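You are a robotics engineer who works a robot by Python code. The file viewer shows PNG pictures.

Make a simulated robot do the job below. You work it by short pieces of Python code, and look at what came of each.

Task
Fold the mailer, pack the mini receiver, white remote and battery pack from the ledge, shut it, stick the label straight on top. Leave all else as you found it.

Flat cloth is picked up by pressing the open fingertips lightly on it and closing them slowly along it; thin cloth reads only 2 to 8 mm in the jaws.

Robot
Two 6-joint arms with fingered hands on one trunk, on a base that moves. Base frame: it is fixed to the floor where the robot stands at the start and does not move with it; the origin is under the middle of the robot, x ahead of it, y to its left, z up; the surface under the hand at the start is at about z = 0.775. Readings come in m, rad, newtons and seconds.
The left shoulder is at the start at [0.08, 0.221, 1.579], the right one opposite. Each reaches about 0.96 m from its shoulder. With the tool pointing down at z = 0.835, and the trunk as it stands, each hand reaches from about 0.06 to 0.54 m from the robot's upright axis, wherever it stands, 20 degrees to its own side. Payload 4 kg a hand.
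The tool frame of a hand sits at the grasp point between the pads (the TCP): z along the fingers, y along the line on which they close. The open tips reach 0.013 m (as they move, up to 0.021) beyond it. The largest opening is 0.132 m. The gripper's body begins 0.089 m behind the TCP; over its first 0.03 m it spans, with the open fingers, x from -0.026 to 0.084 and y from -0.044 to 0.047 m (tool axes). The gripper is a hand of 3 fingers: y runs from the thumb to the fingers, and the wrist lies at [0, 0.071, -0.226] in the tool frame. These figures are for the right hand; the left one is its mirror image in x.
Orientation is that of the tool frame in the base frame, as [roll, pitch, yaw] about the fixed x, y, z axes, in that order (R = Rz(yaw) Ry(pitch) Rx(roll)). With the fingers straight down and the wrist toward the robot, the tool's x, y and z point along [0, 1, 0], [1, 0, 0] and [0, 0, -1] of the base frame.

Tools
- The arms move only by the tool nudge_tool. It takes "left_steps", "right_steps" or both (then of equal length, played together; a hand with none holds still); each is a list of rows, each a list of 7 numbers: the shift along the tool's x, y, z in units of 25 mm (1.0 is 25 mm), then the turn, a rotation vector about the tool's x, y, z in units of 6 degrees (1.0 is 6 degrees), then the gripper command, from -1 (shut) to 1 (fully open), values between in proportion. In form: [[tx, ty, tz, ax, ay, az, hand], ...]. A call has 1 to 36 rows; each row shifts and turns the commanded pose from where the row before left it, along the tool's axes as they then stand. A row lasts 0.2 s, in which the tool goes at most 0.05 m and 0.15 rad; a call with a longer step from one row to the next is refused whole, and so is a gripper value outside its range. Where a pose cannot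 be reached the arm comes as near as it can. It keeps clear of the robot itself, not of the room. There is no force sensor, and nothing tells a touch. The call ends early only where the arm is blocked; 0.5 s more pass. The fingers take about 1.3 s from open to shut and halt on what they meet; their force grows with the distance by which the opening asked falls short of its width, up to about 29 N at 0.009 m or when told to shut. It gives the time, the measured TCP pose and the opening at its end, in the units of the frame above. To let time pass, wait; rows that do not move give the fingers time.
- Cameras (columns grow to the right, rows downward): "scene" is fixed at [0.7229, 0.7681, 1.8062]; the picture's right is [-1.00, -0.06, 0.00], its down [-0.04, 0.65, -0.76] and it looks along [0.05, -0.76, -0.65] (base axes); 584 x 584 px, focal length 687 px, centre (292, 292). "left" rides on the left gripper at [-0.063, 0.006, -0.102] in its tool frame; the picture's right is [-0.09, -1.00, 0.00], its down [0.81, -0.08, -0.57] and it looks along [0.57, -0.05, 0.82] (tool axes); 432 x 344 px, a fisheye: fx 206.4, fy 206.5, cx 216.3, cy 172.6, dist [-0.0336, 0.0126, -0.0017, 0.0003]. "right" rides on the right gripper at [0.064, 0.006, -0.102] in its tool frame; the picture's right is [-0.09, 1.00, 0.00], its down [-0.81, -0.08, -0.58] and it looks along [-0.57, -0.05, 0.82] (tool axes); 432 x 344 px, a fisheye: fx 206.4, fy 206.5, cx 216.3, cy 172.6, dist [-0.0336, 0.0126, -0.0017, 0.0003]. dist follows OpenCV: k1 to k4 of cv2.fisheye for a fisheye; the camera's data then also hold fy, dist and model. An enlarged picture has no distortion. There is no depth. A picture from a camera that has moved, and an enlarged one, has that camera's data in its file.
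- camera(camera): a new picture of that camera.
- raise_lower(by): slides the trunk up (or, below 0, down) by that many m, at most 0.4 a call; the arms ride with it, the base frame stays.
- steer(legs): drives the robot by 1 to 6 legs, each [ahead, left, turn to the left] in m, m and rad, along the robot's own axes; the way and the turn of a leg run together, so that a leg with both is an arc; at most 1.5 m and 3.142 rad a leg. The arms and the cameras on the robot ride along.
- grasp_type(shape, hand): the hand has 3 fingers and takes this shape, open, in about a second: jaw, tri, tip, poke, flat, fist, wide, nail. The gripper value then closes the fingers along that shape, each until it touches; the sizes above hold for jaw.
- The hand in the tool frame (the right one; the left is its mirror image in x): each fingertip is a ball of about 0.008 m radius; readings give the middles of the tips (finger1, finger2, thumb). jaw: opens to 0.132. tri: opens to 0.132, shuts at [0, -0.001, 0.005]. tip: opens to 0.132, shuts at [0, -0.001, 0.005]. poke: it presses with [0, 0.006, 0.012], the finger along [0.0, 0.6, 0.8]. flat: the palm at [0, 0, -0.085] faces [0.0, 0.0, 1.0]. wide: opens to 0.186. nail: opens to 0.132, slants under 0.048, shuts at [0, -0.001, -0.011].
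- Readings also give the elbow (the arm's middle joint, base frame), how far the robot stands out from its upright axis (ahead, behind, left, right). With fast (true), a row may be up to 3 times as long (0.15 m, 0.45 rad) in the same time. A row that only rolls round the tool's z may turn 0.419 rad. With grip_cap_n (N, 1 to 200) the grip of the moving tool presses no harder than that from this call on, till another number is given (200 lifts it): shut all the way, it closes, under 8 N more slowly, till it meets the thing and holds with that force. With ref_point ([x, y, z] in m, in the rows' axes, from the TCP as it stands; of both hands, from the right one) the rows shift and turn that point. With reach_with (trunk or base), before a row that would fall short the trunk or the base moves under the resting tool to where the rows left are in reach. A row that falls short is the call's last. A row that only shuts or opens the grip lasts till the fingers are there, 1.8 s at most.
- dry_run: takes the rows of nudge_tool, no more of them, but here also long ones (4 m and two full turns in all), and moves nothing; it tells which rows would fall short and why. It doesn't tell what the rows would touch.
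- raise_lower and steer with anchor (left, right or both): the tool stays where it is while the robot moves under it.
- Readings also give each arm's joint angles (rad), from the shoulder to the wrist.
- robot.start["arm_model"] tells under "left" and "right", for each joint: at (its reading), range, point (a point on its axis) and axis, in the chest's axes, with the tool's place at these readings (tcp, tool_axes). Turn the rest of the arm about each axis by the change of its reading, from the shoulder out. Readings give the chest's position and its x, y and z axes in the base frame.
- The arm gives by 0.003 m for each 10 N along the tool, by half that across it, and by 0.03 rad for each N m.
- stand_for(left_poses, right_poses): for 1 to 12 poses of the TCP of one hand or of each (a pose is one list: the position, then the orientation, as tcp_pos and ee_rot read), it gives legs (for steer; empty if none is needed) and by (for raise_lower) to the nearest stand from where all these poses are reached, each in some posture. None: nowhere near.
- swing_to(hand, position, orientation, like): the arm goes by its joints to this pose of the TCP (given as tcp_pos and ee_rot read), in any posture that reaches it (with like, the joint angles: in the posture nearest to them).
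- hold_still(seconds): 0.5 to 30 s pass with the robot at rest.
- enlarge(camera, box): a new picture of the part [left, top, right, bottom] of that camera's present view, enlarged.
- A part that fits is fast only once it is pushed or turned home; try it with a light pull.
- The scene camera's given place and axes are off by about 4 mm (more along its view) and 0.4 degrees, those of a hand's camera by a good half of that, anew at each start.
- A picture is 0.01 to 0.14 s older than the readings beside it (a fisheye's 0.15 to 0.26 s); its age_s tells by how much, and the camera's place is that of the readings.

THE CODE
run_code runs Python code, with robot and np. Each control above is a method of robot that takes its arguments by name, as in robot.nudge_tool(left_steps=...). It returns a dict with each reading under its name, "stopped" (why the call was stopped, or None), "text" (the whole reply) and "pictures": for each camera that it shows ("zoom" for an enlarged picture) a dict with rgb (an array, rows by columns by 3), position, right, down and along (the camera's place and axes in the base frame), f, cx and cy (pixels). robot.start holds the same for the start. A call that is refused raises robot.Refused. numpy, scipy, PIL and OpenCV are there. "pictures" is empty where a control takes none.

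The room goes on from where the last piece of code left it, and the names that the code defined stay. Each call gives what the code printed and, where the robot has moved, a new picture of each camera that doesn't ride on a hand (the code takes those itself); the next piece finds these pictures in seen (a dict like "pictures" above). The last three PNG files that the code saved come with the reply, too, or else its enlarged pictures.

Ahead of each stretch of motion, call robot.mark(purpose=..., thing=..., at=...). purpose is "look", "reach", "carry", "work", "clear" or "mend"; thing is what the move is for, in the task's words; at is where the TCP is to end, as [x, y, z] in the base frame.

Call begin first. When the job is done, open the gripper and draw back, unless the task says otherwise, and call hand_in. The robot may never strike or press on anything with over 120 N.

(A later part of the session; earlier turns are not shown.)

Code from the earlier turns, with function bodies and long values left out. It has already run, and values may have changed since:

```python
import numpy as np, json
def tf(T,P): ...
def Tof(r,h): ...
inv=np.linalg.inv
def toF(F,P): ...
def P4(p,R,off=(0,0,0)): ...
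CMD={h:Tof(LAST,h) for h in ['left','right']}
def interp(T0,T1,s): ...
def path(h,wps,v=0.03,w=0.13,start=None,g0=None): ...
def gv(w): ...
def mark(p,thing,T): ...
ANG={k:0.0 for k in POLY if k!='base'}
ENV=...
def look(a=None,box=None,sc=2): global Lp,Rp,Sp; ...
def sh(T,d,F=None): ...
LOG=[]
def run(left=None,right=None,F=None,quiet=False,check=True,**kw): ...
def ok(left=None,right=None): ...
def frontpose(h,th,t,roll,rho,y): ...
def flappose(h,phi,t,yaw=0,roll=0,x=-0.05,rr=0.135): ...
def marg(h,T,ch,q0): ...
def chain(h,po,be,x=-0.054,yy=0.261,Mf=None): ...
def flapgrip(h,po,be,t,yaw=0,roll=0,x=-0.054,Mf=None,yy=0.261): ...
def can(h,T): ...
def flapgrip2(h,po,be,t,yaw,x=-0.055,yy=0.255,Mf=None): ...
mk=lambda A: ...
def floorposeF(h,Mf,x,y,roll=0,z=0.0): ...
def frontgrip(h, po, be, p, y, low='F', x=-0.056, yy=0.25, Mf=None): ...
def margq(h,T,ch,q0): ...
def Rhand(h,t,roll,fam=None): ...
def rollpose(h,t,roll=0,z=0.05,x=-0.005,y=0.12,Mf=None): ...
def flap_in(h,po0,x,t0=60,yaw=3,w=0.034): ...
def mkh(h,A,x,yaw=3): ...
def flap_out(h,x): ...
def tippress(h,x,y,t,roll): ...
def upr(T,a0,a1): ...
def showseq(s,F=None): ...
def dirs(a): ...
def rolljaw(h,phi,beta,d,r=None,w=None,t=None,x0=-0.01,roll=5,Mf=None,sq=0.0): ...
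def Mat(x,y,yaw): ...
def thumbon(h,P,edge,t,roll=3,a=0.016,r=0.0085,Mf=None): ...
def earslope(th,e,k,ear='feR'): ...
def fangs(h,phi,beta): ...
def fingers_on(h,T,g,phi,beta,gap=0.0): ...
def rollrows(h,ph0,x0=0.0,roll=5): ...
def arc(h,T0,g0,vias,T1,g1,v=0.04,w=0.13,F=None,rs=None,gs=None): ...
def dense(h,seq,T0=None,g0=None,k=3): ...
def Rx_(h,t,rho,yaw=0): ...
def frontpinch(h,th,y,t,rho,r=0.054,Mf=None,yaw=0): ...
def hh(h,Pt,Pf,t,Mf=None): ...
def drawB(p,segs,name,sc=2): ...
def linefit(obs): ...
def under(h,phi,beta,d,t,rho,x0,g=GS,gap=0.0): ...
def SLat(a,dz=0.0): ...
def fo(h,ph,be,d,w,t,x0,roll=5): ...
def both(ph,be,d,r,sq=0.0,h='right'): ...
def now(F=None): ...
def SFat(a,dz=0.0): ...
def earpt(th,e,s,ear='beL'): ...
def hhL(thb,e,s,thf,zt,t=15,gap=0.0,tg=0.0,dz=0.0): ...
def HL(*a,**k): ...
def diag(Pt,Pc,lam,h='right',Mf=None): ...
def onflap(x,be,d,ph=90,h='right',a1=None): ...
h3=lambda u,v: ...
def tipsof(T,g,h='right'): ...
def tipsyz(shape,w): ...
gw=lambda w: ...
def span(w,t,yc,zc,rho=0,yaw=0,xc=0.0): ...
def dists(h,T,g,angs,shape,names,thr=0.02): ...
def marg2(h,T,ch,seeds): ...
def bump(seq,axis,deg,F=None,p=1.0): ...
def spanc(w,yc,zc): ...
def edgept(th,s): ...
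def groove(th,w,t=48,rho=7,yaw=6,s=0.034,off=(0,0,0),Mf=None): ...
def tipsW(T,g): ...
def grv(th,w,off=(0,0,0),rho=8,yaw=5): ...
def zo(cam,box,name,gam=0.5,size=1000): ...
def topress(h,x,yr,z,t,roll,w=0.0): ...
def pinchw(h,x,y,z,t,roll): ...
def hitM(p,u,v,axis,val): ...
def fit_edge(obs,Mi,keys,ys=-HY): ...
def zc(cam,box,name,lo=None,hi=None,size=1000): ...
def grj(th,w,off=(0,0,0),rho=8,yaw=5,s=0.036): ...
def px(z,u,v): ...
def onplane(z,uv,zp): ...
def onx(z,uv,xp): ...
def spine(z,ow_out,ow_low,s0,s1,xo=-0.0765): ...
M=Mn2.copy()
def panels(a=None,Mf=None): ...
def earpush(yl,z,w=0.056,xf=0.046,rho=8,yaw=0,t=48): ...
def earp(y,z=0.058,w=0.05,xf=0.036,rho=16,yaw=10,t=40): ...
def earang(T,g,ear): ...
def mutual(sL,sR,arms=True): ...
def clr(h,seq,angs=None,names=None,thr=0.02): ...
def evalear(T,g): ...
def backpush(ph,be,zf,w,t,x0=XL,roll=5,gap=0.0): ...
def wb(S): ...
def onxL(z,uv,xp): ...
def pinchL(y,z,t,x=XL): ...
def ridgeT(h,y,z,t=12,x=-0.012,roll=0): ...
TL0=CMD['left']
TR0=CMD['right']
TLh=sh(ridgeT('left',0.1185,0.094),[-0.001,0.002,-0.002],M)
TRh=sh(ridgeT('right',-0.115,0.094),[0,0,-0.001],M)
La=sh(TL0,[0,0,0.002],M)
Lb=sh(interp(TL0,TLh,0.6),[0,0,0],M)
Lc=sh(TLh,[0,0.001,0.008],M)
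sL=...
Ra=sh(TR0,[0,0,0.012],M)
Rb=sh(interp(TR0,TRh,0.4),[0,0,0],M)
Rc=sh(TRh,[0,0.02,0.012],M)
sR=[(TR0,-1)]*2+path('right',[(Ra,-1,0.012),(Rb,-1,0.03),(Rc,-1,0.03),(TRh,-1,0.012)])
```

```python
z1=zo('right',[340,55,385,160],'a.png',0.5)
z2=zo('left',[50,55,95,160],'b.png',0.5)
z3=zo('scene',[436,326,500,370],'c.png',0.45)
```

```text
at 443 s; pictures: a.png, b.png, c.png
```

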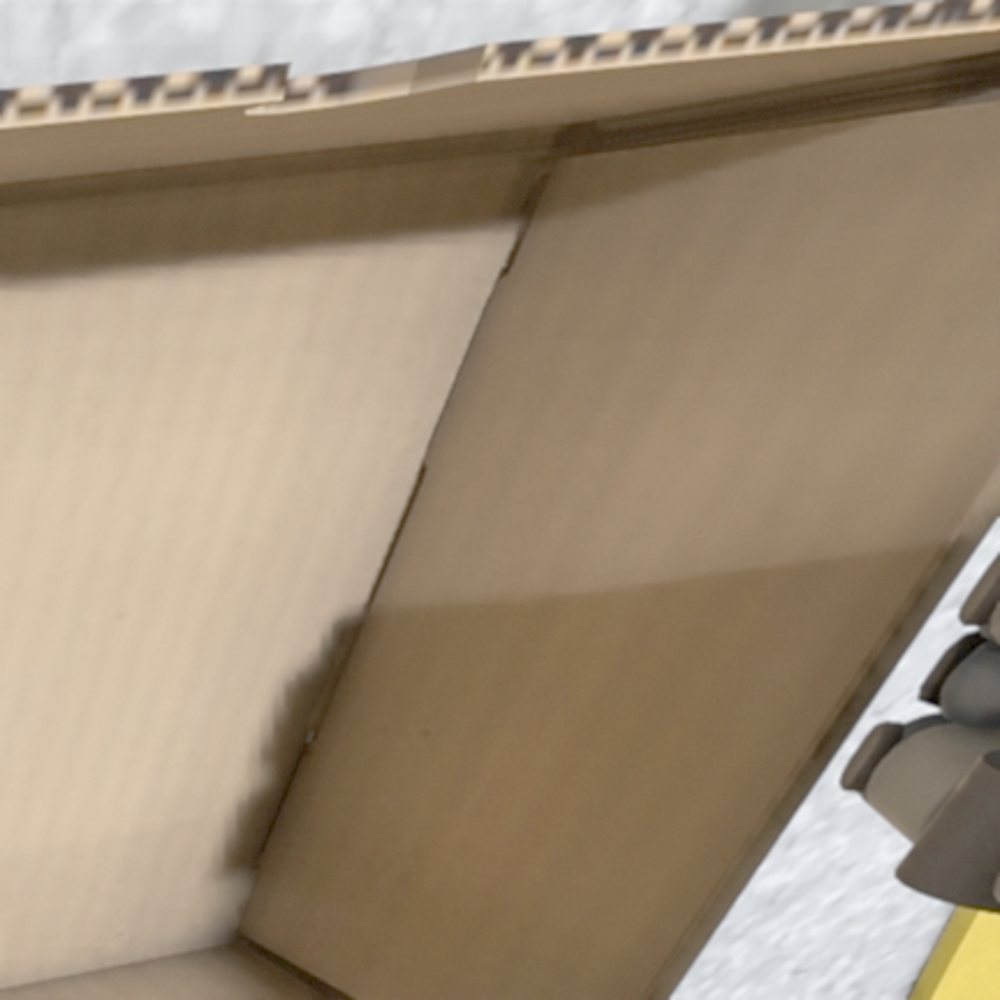

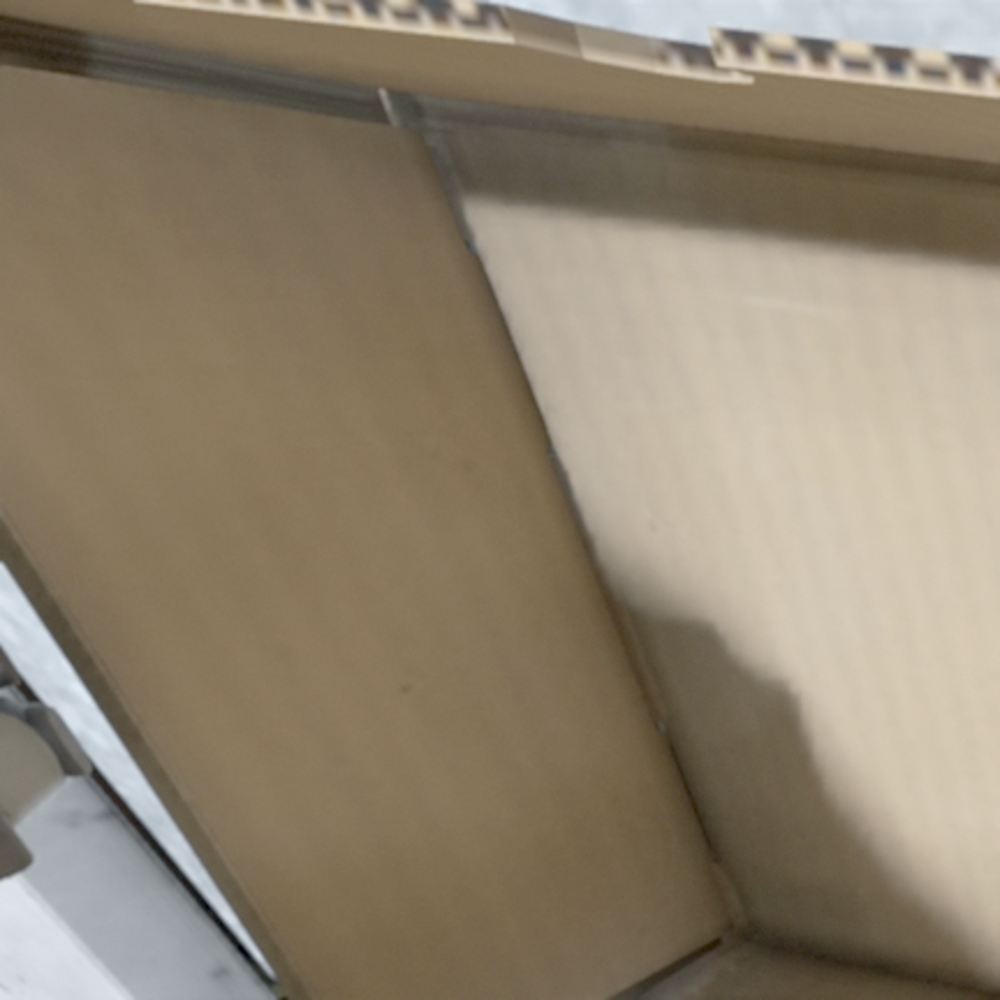

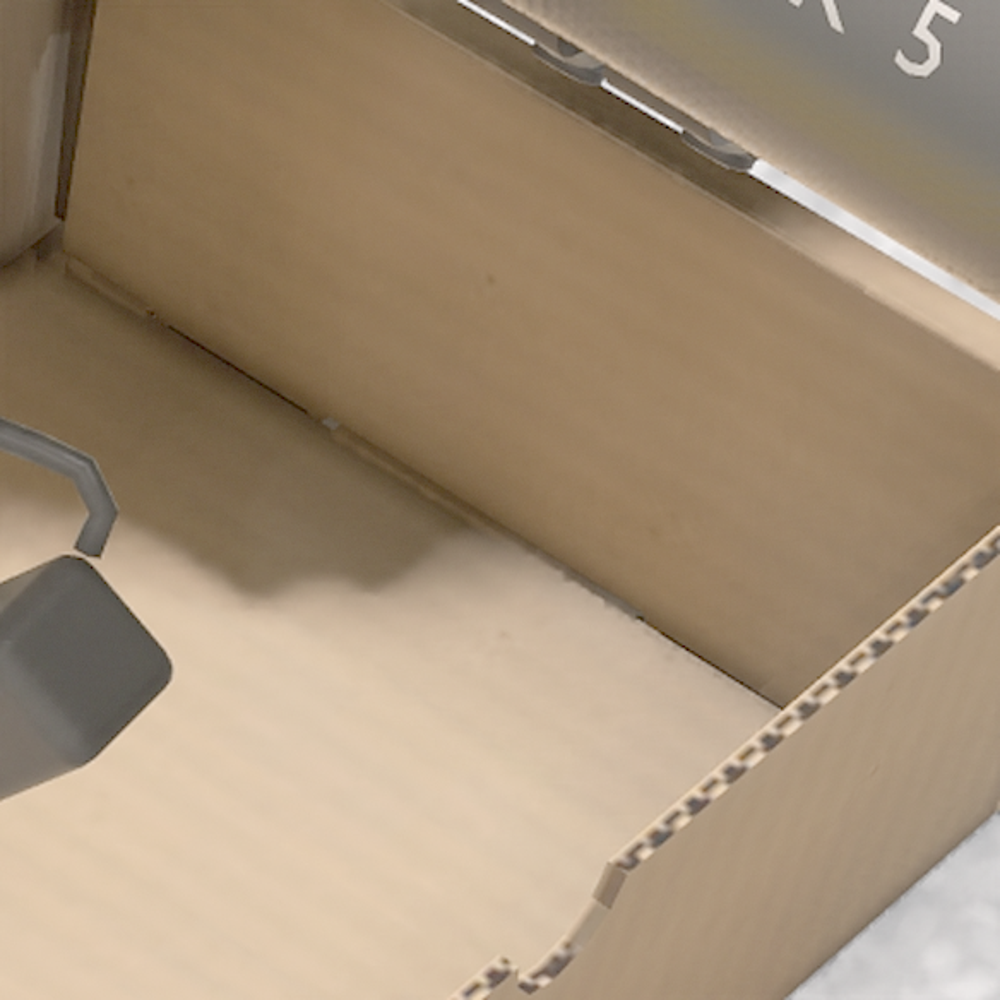

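```python
TLp=sh(CMD['left'],[0,0.0025,-0.019],M);TRp=sh(CMD['right'],[0,0,-0.018],M)
sL=path('left',[(sh(CMD['left'],[0,0.0025,-0.007],M),-1,0.007),(TLp,-1,0.003)]);sR=path('right',[(sh(CMD['right'],[0,0,-0.007],M),-1,0.007),(TRp,-1,0.003)])
mark('work','tops of the mailer side walls',TLp)
r=run(left=sL,right=sR,F=M,grip_cap_n=200)
z1=zo('right',[345,55,395,175],'a.png',0.5)
z2=zo('left',[40,55,90,175],'b.png',0.5)
z3=zo('scene',[436,326,500,370],'c.png',0.45)
```

```text
left tcp [-0.013   0.1192  0.089 ] meas-cmd(mm) [ 0.  -5.1 14.3] ang 0.31 w 0.0 tips [[-0.0248, 0.1199, 0.0876], [-0.0017, 0.1196, 0.0867], [-0.013, 0.1189, 0.0901]]
right tcp [-0.0141 -0.116   0.0897] meas-cmd(mm) [-2.1  0.4 13. ] ang 0.77 w 0.0002 tips [[-0.026, -0.1158, 0.088], [-0.0012, -0.1152, 0.0882], [-0.0132, -0.1148, 0.0898]]
stopped None clock 444.6
chest tilt [0.0027 0.    ]
at 445 s; pictures: scene, a.png, b.png, c.png
```

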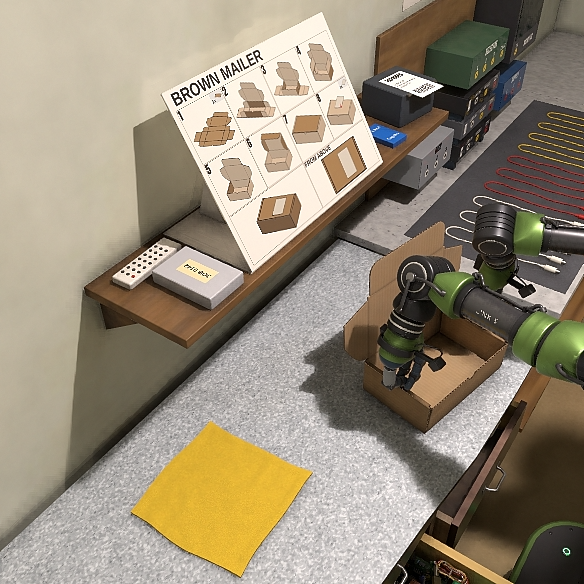

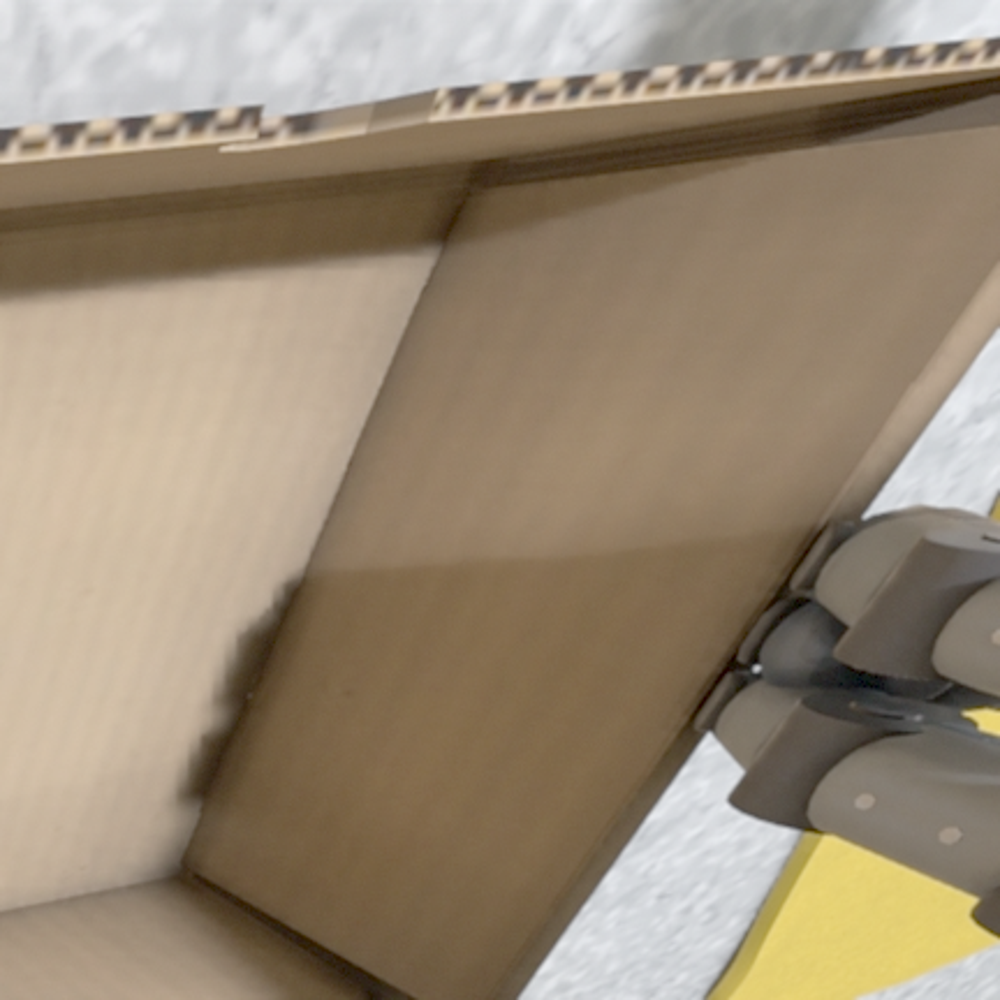

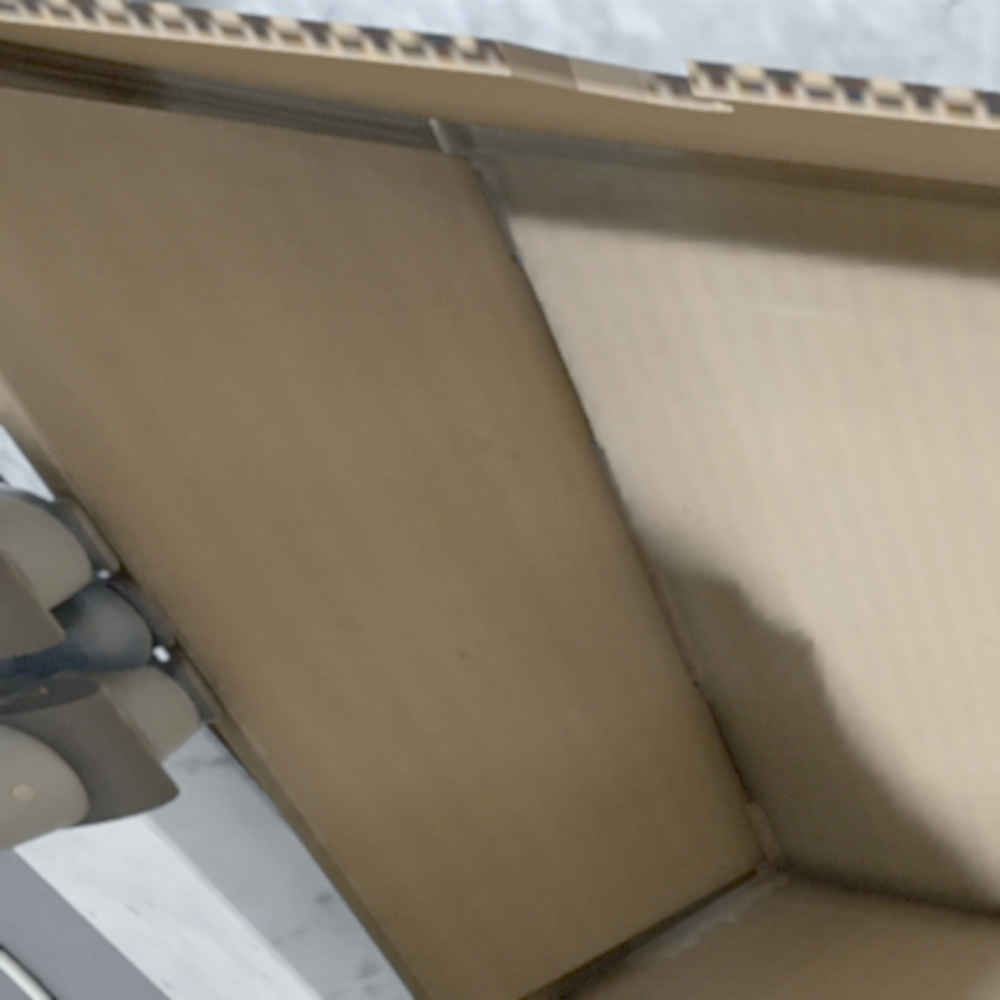

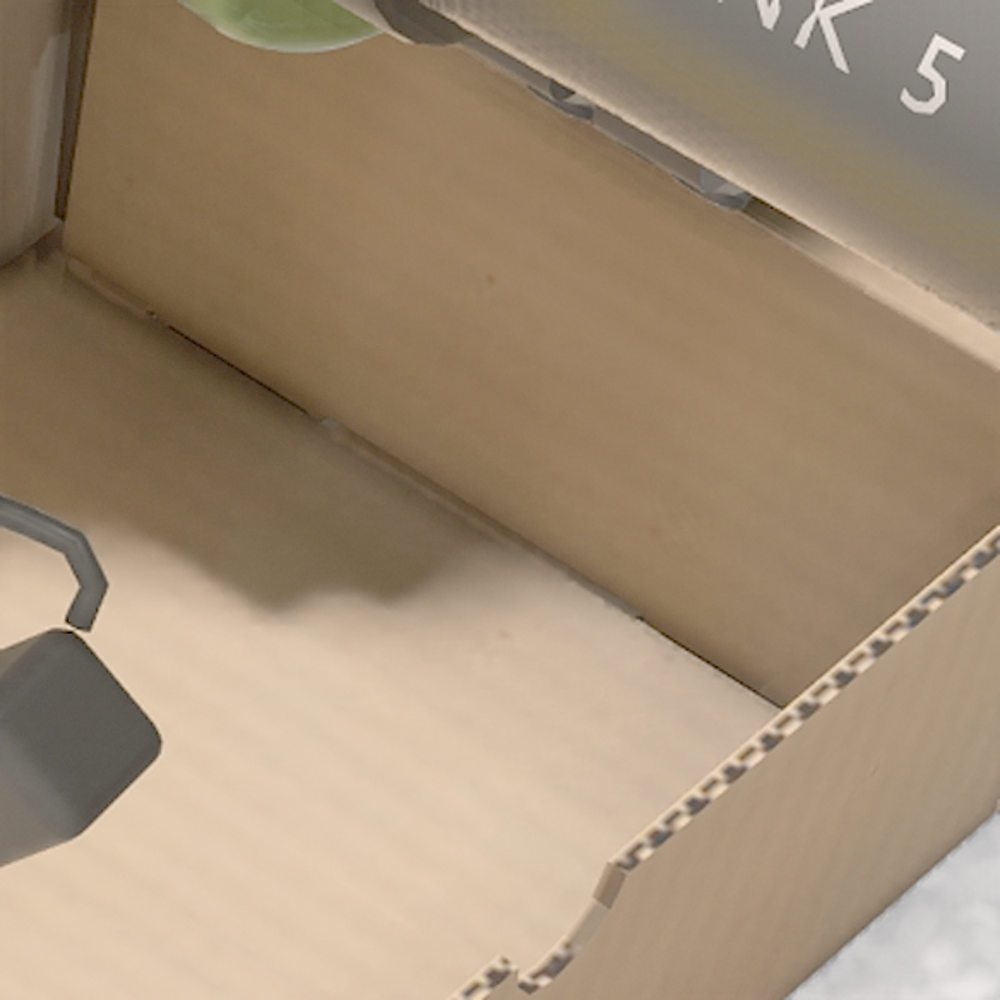

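```python
z1=zo('right',[172,30,222,80],'a.png',0.8)
z2=zo('left',[215,30,265,80],'b.png',0.8)
z3=zo('left',[0,110,50,180],'c.png',0.6)
```

```text
at 445 s; pictures: a.png, b.png, c.png
```

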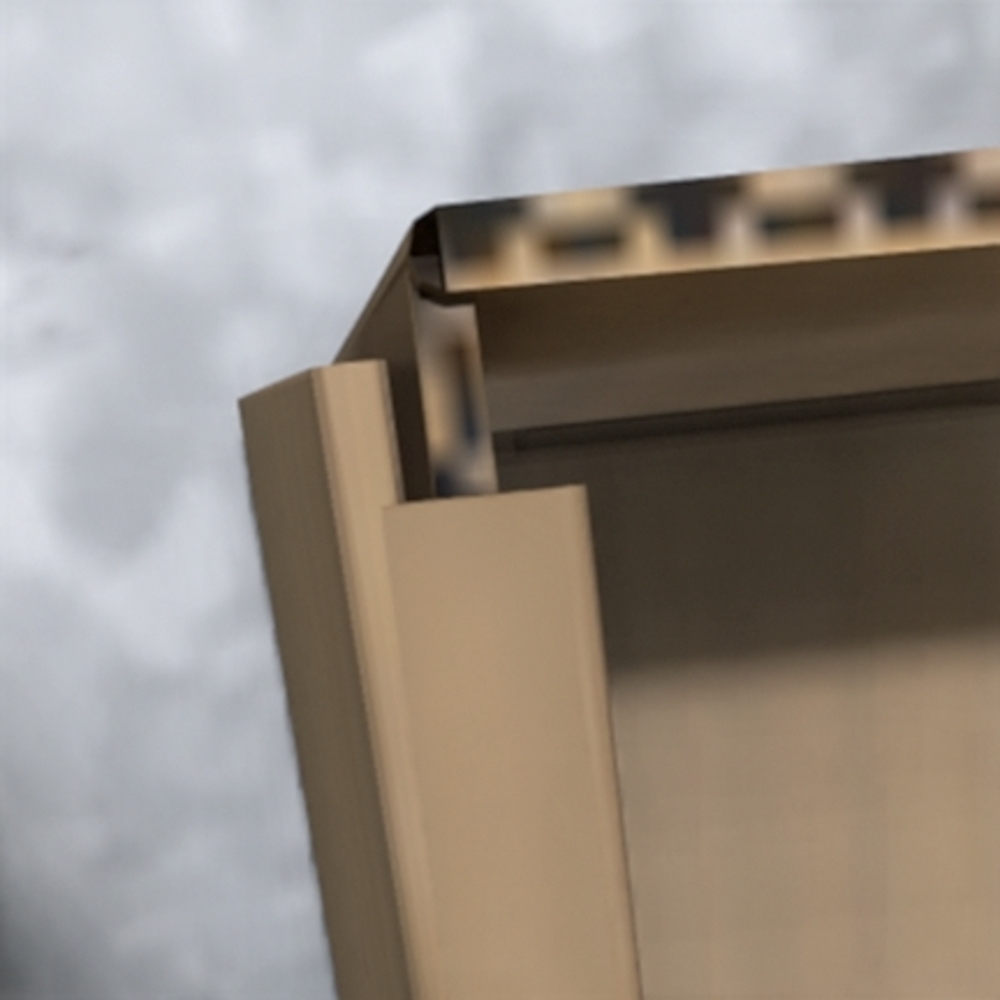

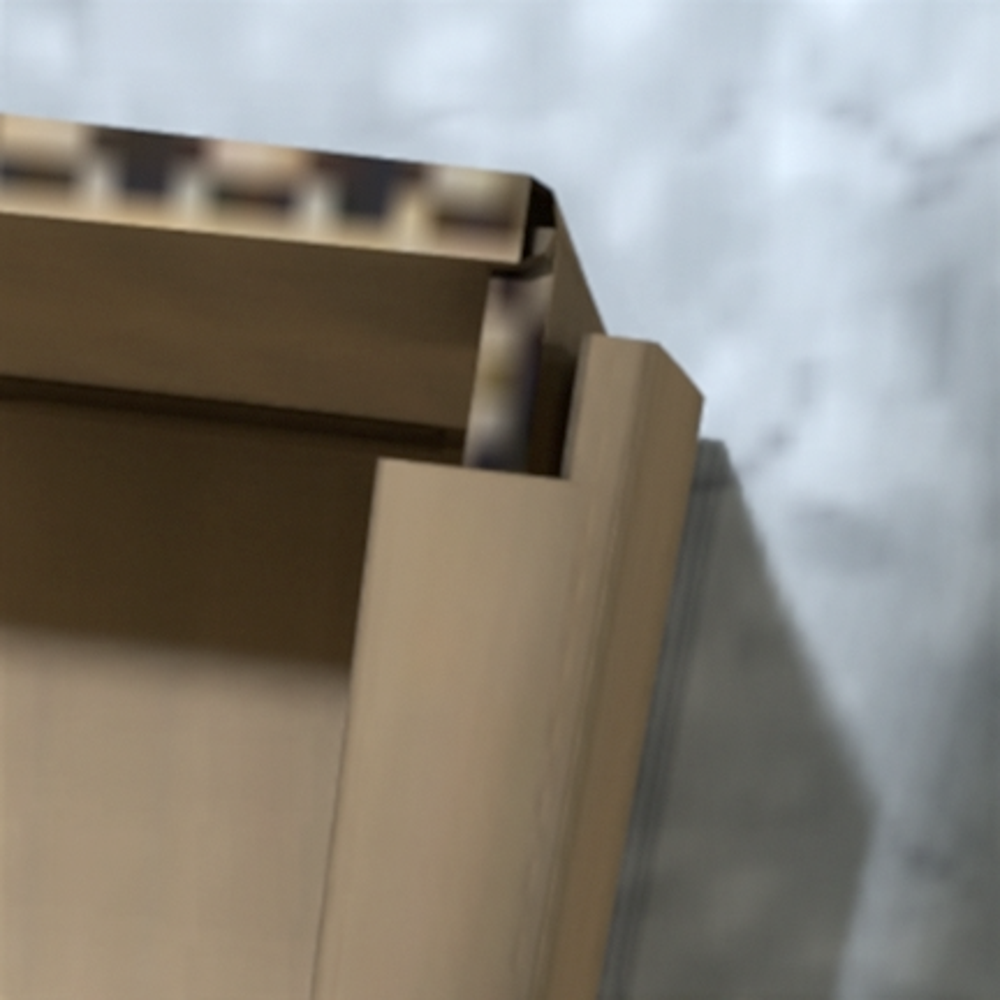

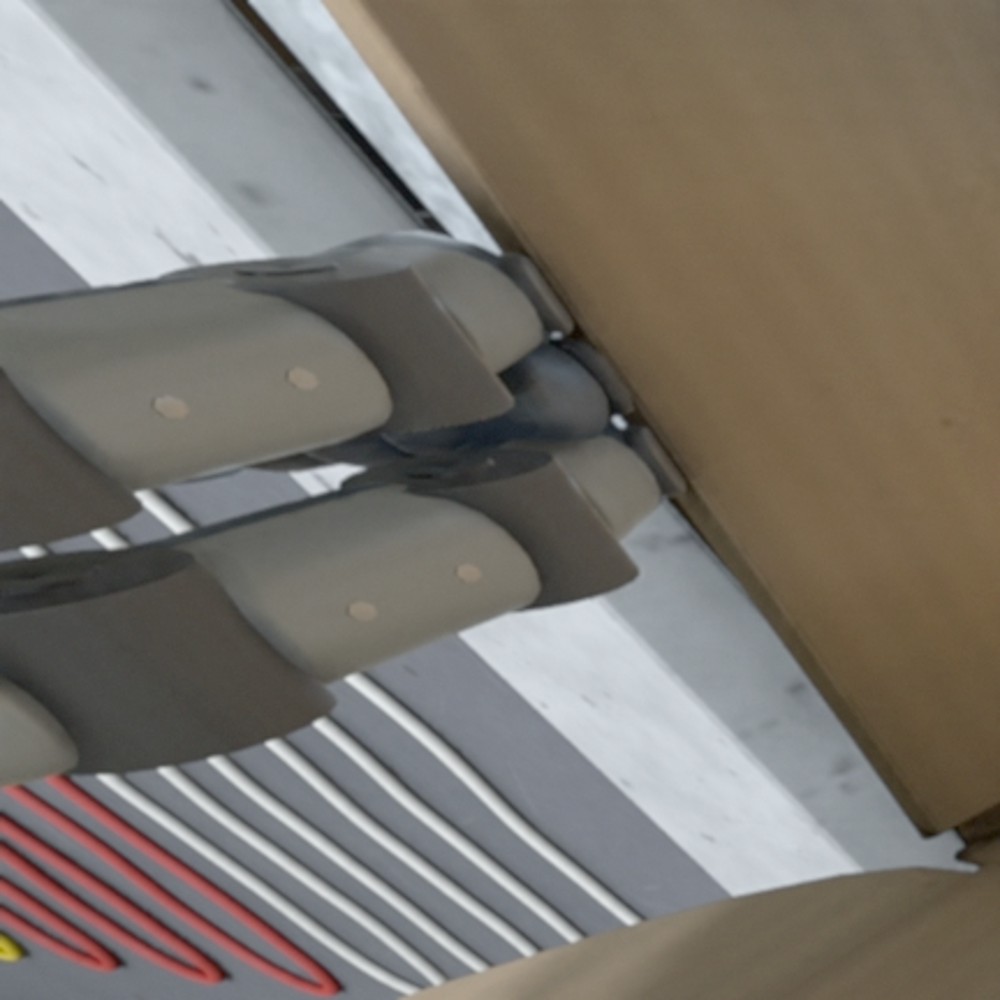

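```python
T0=CMD['right'];Tu=sh(T0,[0,0.001,0.014],M);Tv=sh(T0,[0,0.0035,0.013],M);Tw=sh(T0,[0,0.0035,-0.002],M)
sR=[(sh(T0,[0,0,0.008],M),-1),(Tu,-1),(Tv,-1),(Tv,-1)]+path('right',[(Tw,-1,0.004)],start=Tv)
r=run(right=sR,F=M)
z1=zo('right',[172,30,222,80],'a.png',0.8)
z2=zo('left',[40,55,90,175],'b.png',0.5)
z3=zo('scene',[436,326,500,370],'c.png',0.45)
```

```text
left tcp [-0.0125  0.1194  0.0876] meas-cmd(mm) [ 0.5 -5.  12.9] ang 0.21 w 0.0 tips [[-0.0243, 0.1202, 0.0863], [-0.0002, 0.1215, 0.0858], [-0.0125, 0.1191, 0.0887]]
right tcp [-0.0139 -0.1134  0.0871] meas-cmd(mm) [-1.9 -0.5 12.4] ang 0.48 w 0.0002 tips [[-0.0263, -0.1142, 0.0858], [-0.0014, -0.114, 0.0858], [-0.013, -0.1122, 0.0872]]
stopped None clock 447.0
chest tilt [0.0027 0.    ]
at 447 s; pictures: scene, a.png, b.png, c.png
```

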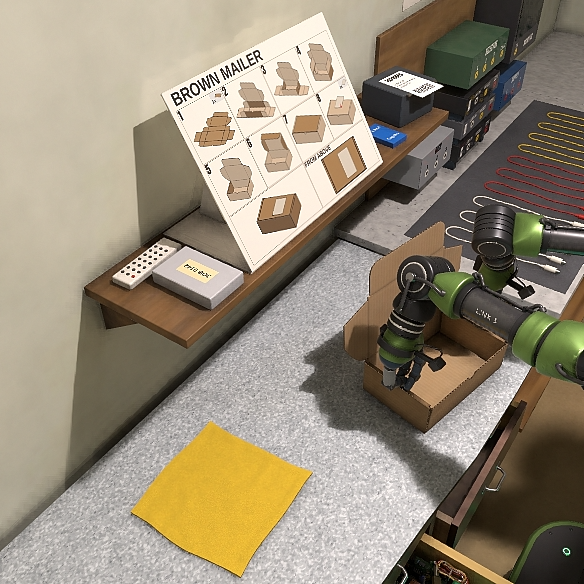

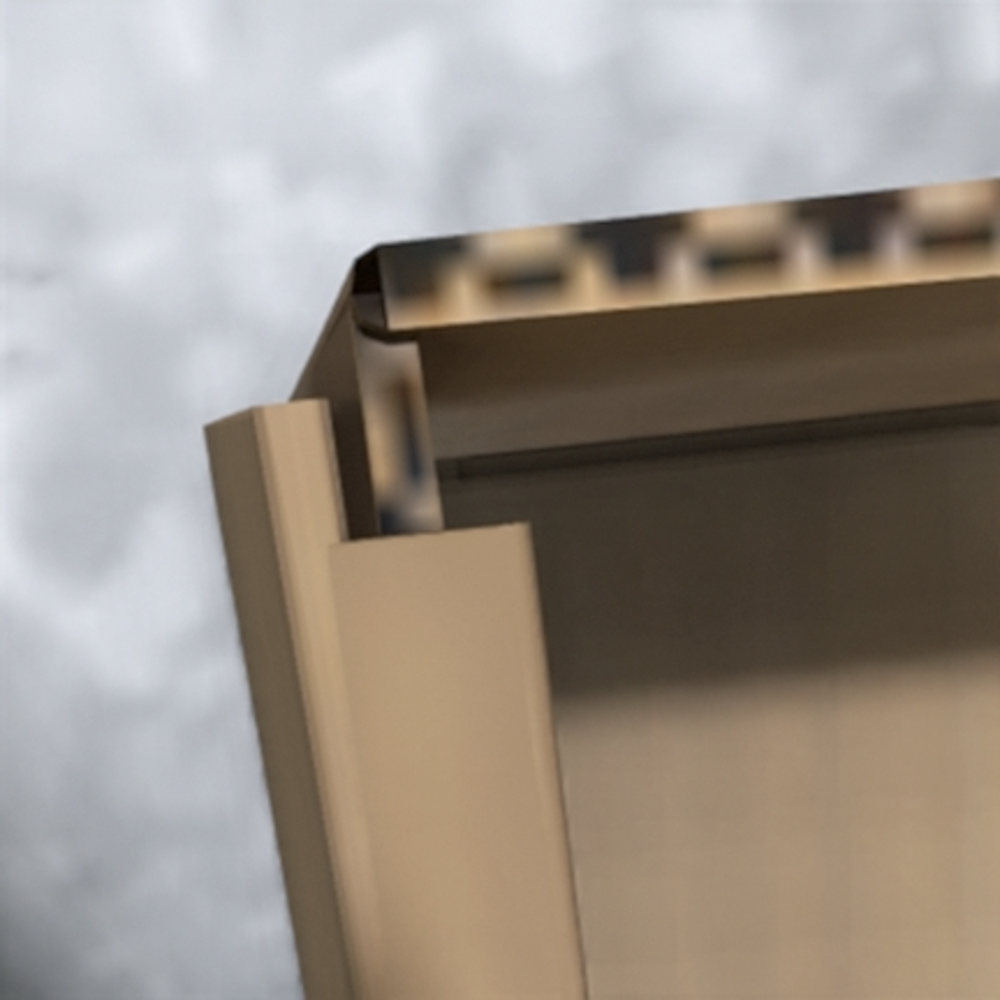

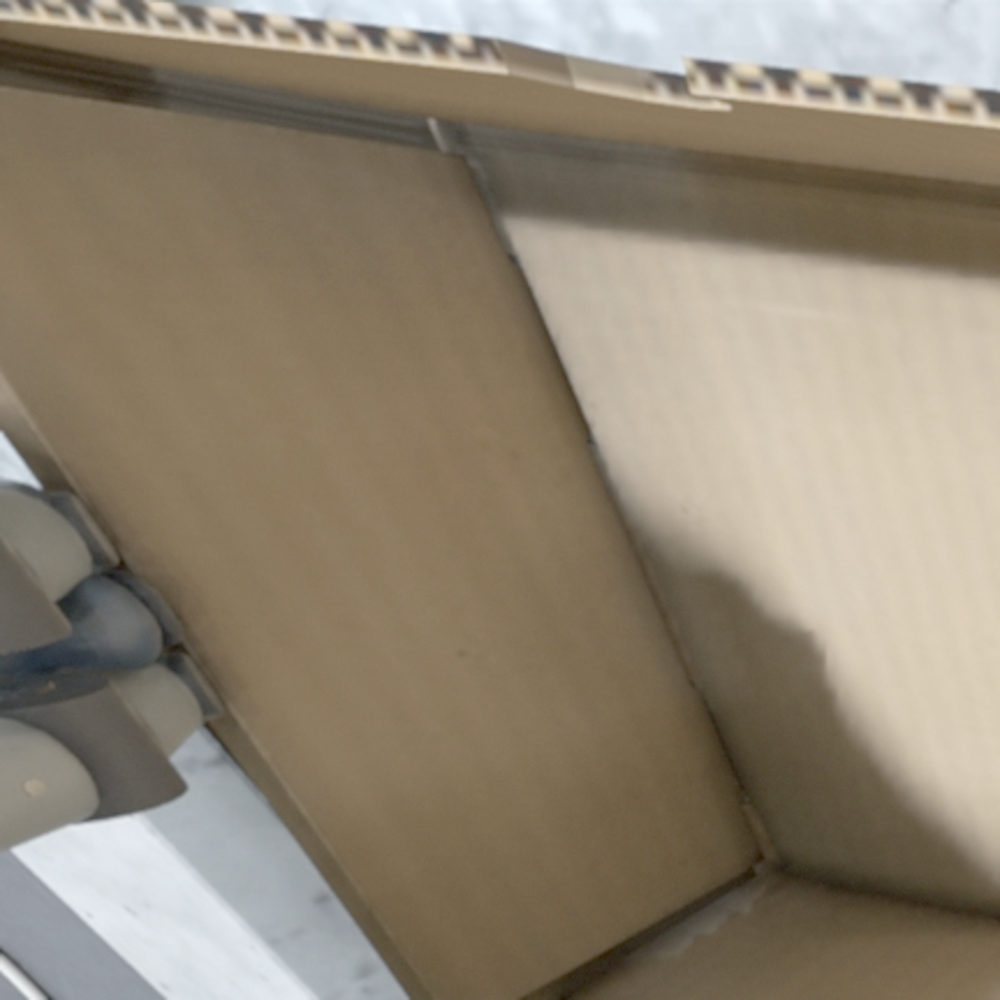

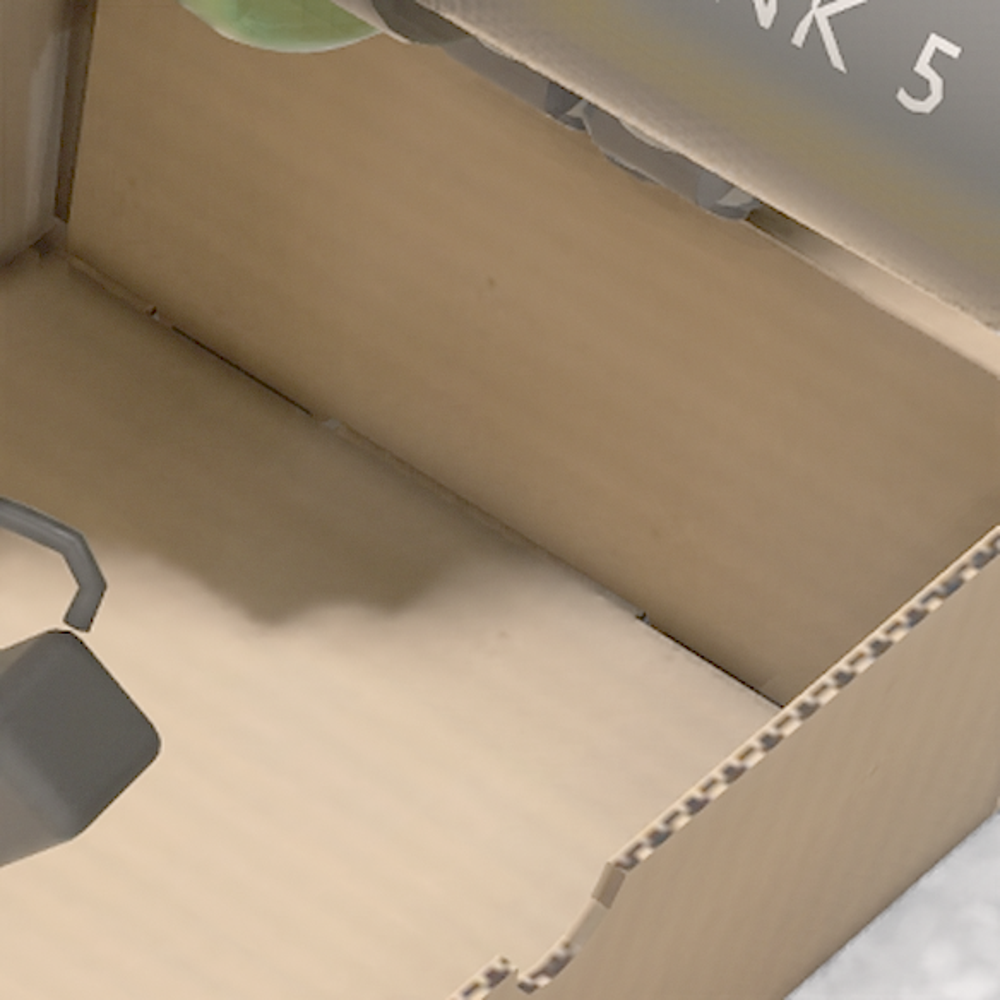

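```python
T0=CMD['right']
r=run(right=[(sh(T0,[0,0,-0.002],M),-1),(sh(T0,[0,0,-0.004],M),-1)],F=M)
z2=zo('left',[40,55,90,175],'b.png',0.5)
z3=zo('scene',[436,326,500,370],'c.png',0.45)
```

```text
left tcp [-0.0125  0.1196  0.0877] meas-cmd(mm) [ 0.5 -4.8 13. ] ang 0.31 w 0.0 tips [[-0.0246, 0.1209, 0.0854], [0.0002, 0.1207, 0.0867], [-0.0125, 0.1192, 0.0888]]
right tcp [-0.0141 -0.1132  0.086 ] meas-cmd(mm) [-2.1 -0.3 15.3] ang 0.49 w 0.0002 tips [[-0.0267, -0.1145, 0.0863], [-0.0024, -0.1152, 0.0857], [-0.0146, -0.1106, 0.0877]]
stopped None clock 447.9
chest tilt [ 0.0031 -0.0003]
at 448 s; pictures: scene, b.png, c.png
```

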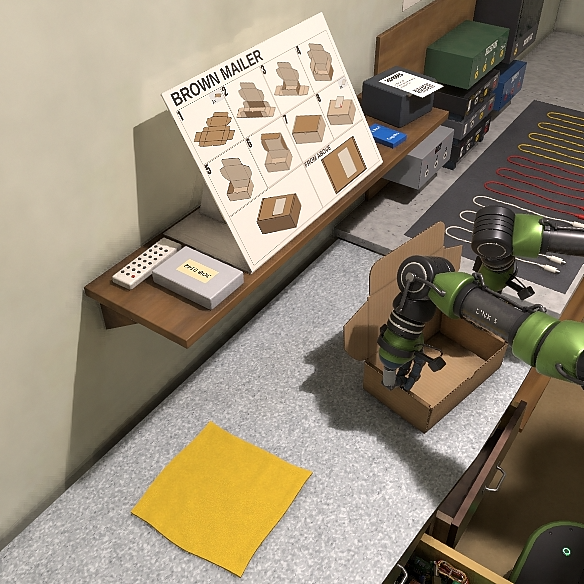

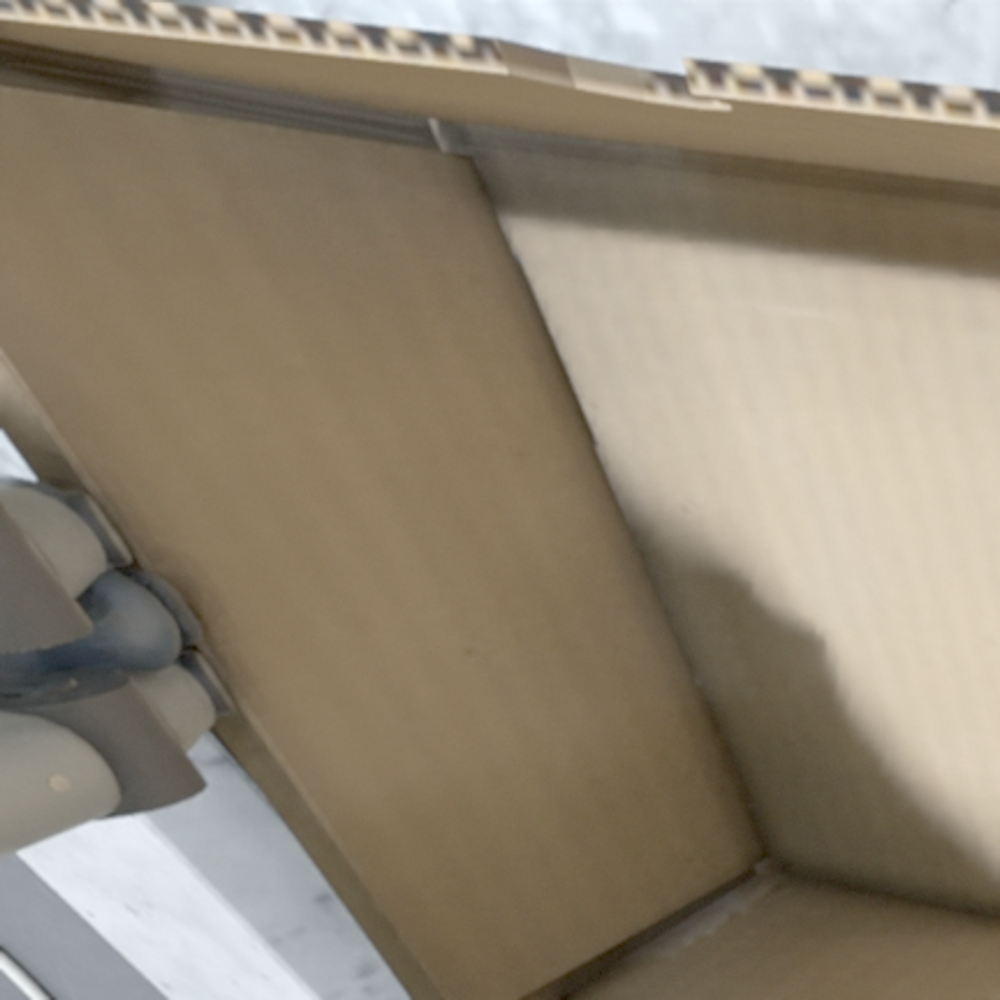

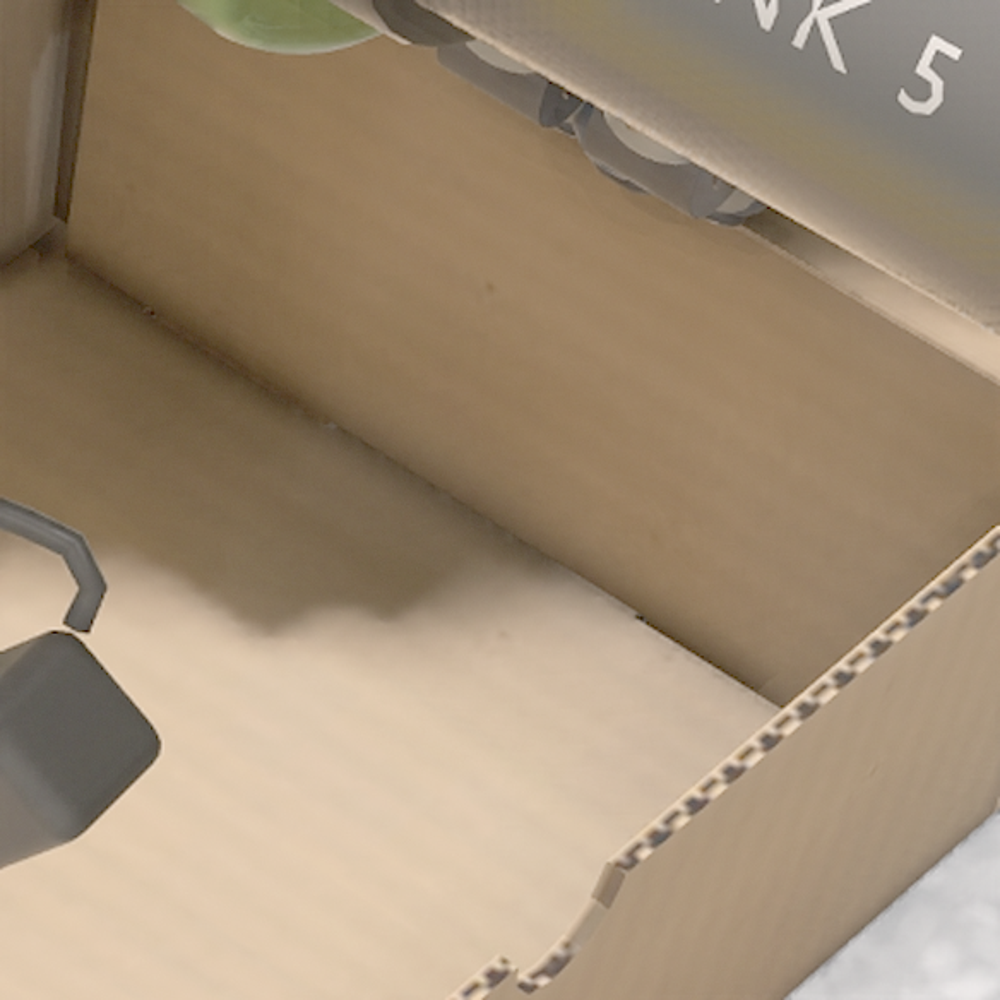

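```python
za=zo('scene',[90,215,260,345],'a.png',1.0,1200)
zb=zo('scene',[345,55,460,170],'b.png',0.8,1200)
print(ENV)
```

```text
{'ledge': array([[ 0.4686, -0.6473,  1.1195],
       [ 0.4686, -0.6473,  1.131 ],
       [ 0.4686, -0.6473,  1.1425],
       ...,
       [ 1.1004, -0.0066,  1.1195],
       [ 1.1004, -0.0066,  1.131 ],
       [ 1.1004, -0.0066,  1.1425]], shape=(2068, 3)), 'rtable': array([[ 0.119 , -0.5299,  0.8015],
       [ 0.1216, -0.5256,  0.8015],
       [ 0.1242, -0.5213,  0.8015],
       ...,
       [ 0.6949, -0.6787,  0.8015],
       [ 0.6975, -0.6744,  0.8015],
       [ 0.7001, -0.6702,  0.8015]], shape=(4255, 3)), 'drawer': array([[ 0.318 , -0.171 ,  0.6545],
       [ 0.318 , -0.171 ,  0.6622],
       [ 0.318 , -0.171 ,  0.67  ],
       ...,
       [ 0.5124,  0.1029,  0.724 ],
       [ 0.5124,  0.1029,  0.7318],
       [ 0.5124,  0.1029,  0.7395]], shape=(1350, 3))}
at 448 s; pictures: a.png, b.png
```

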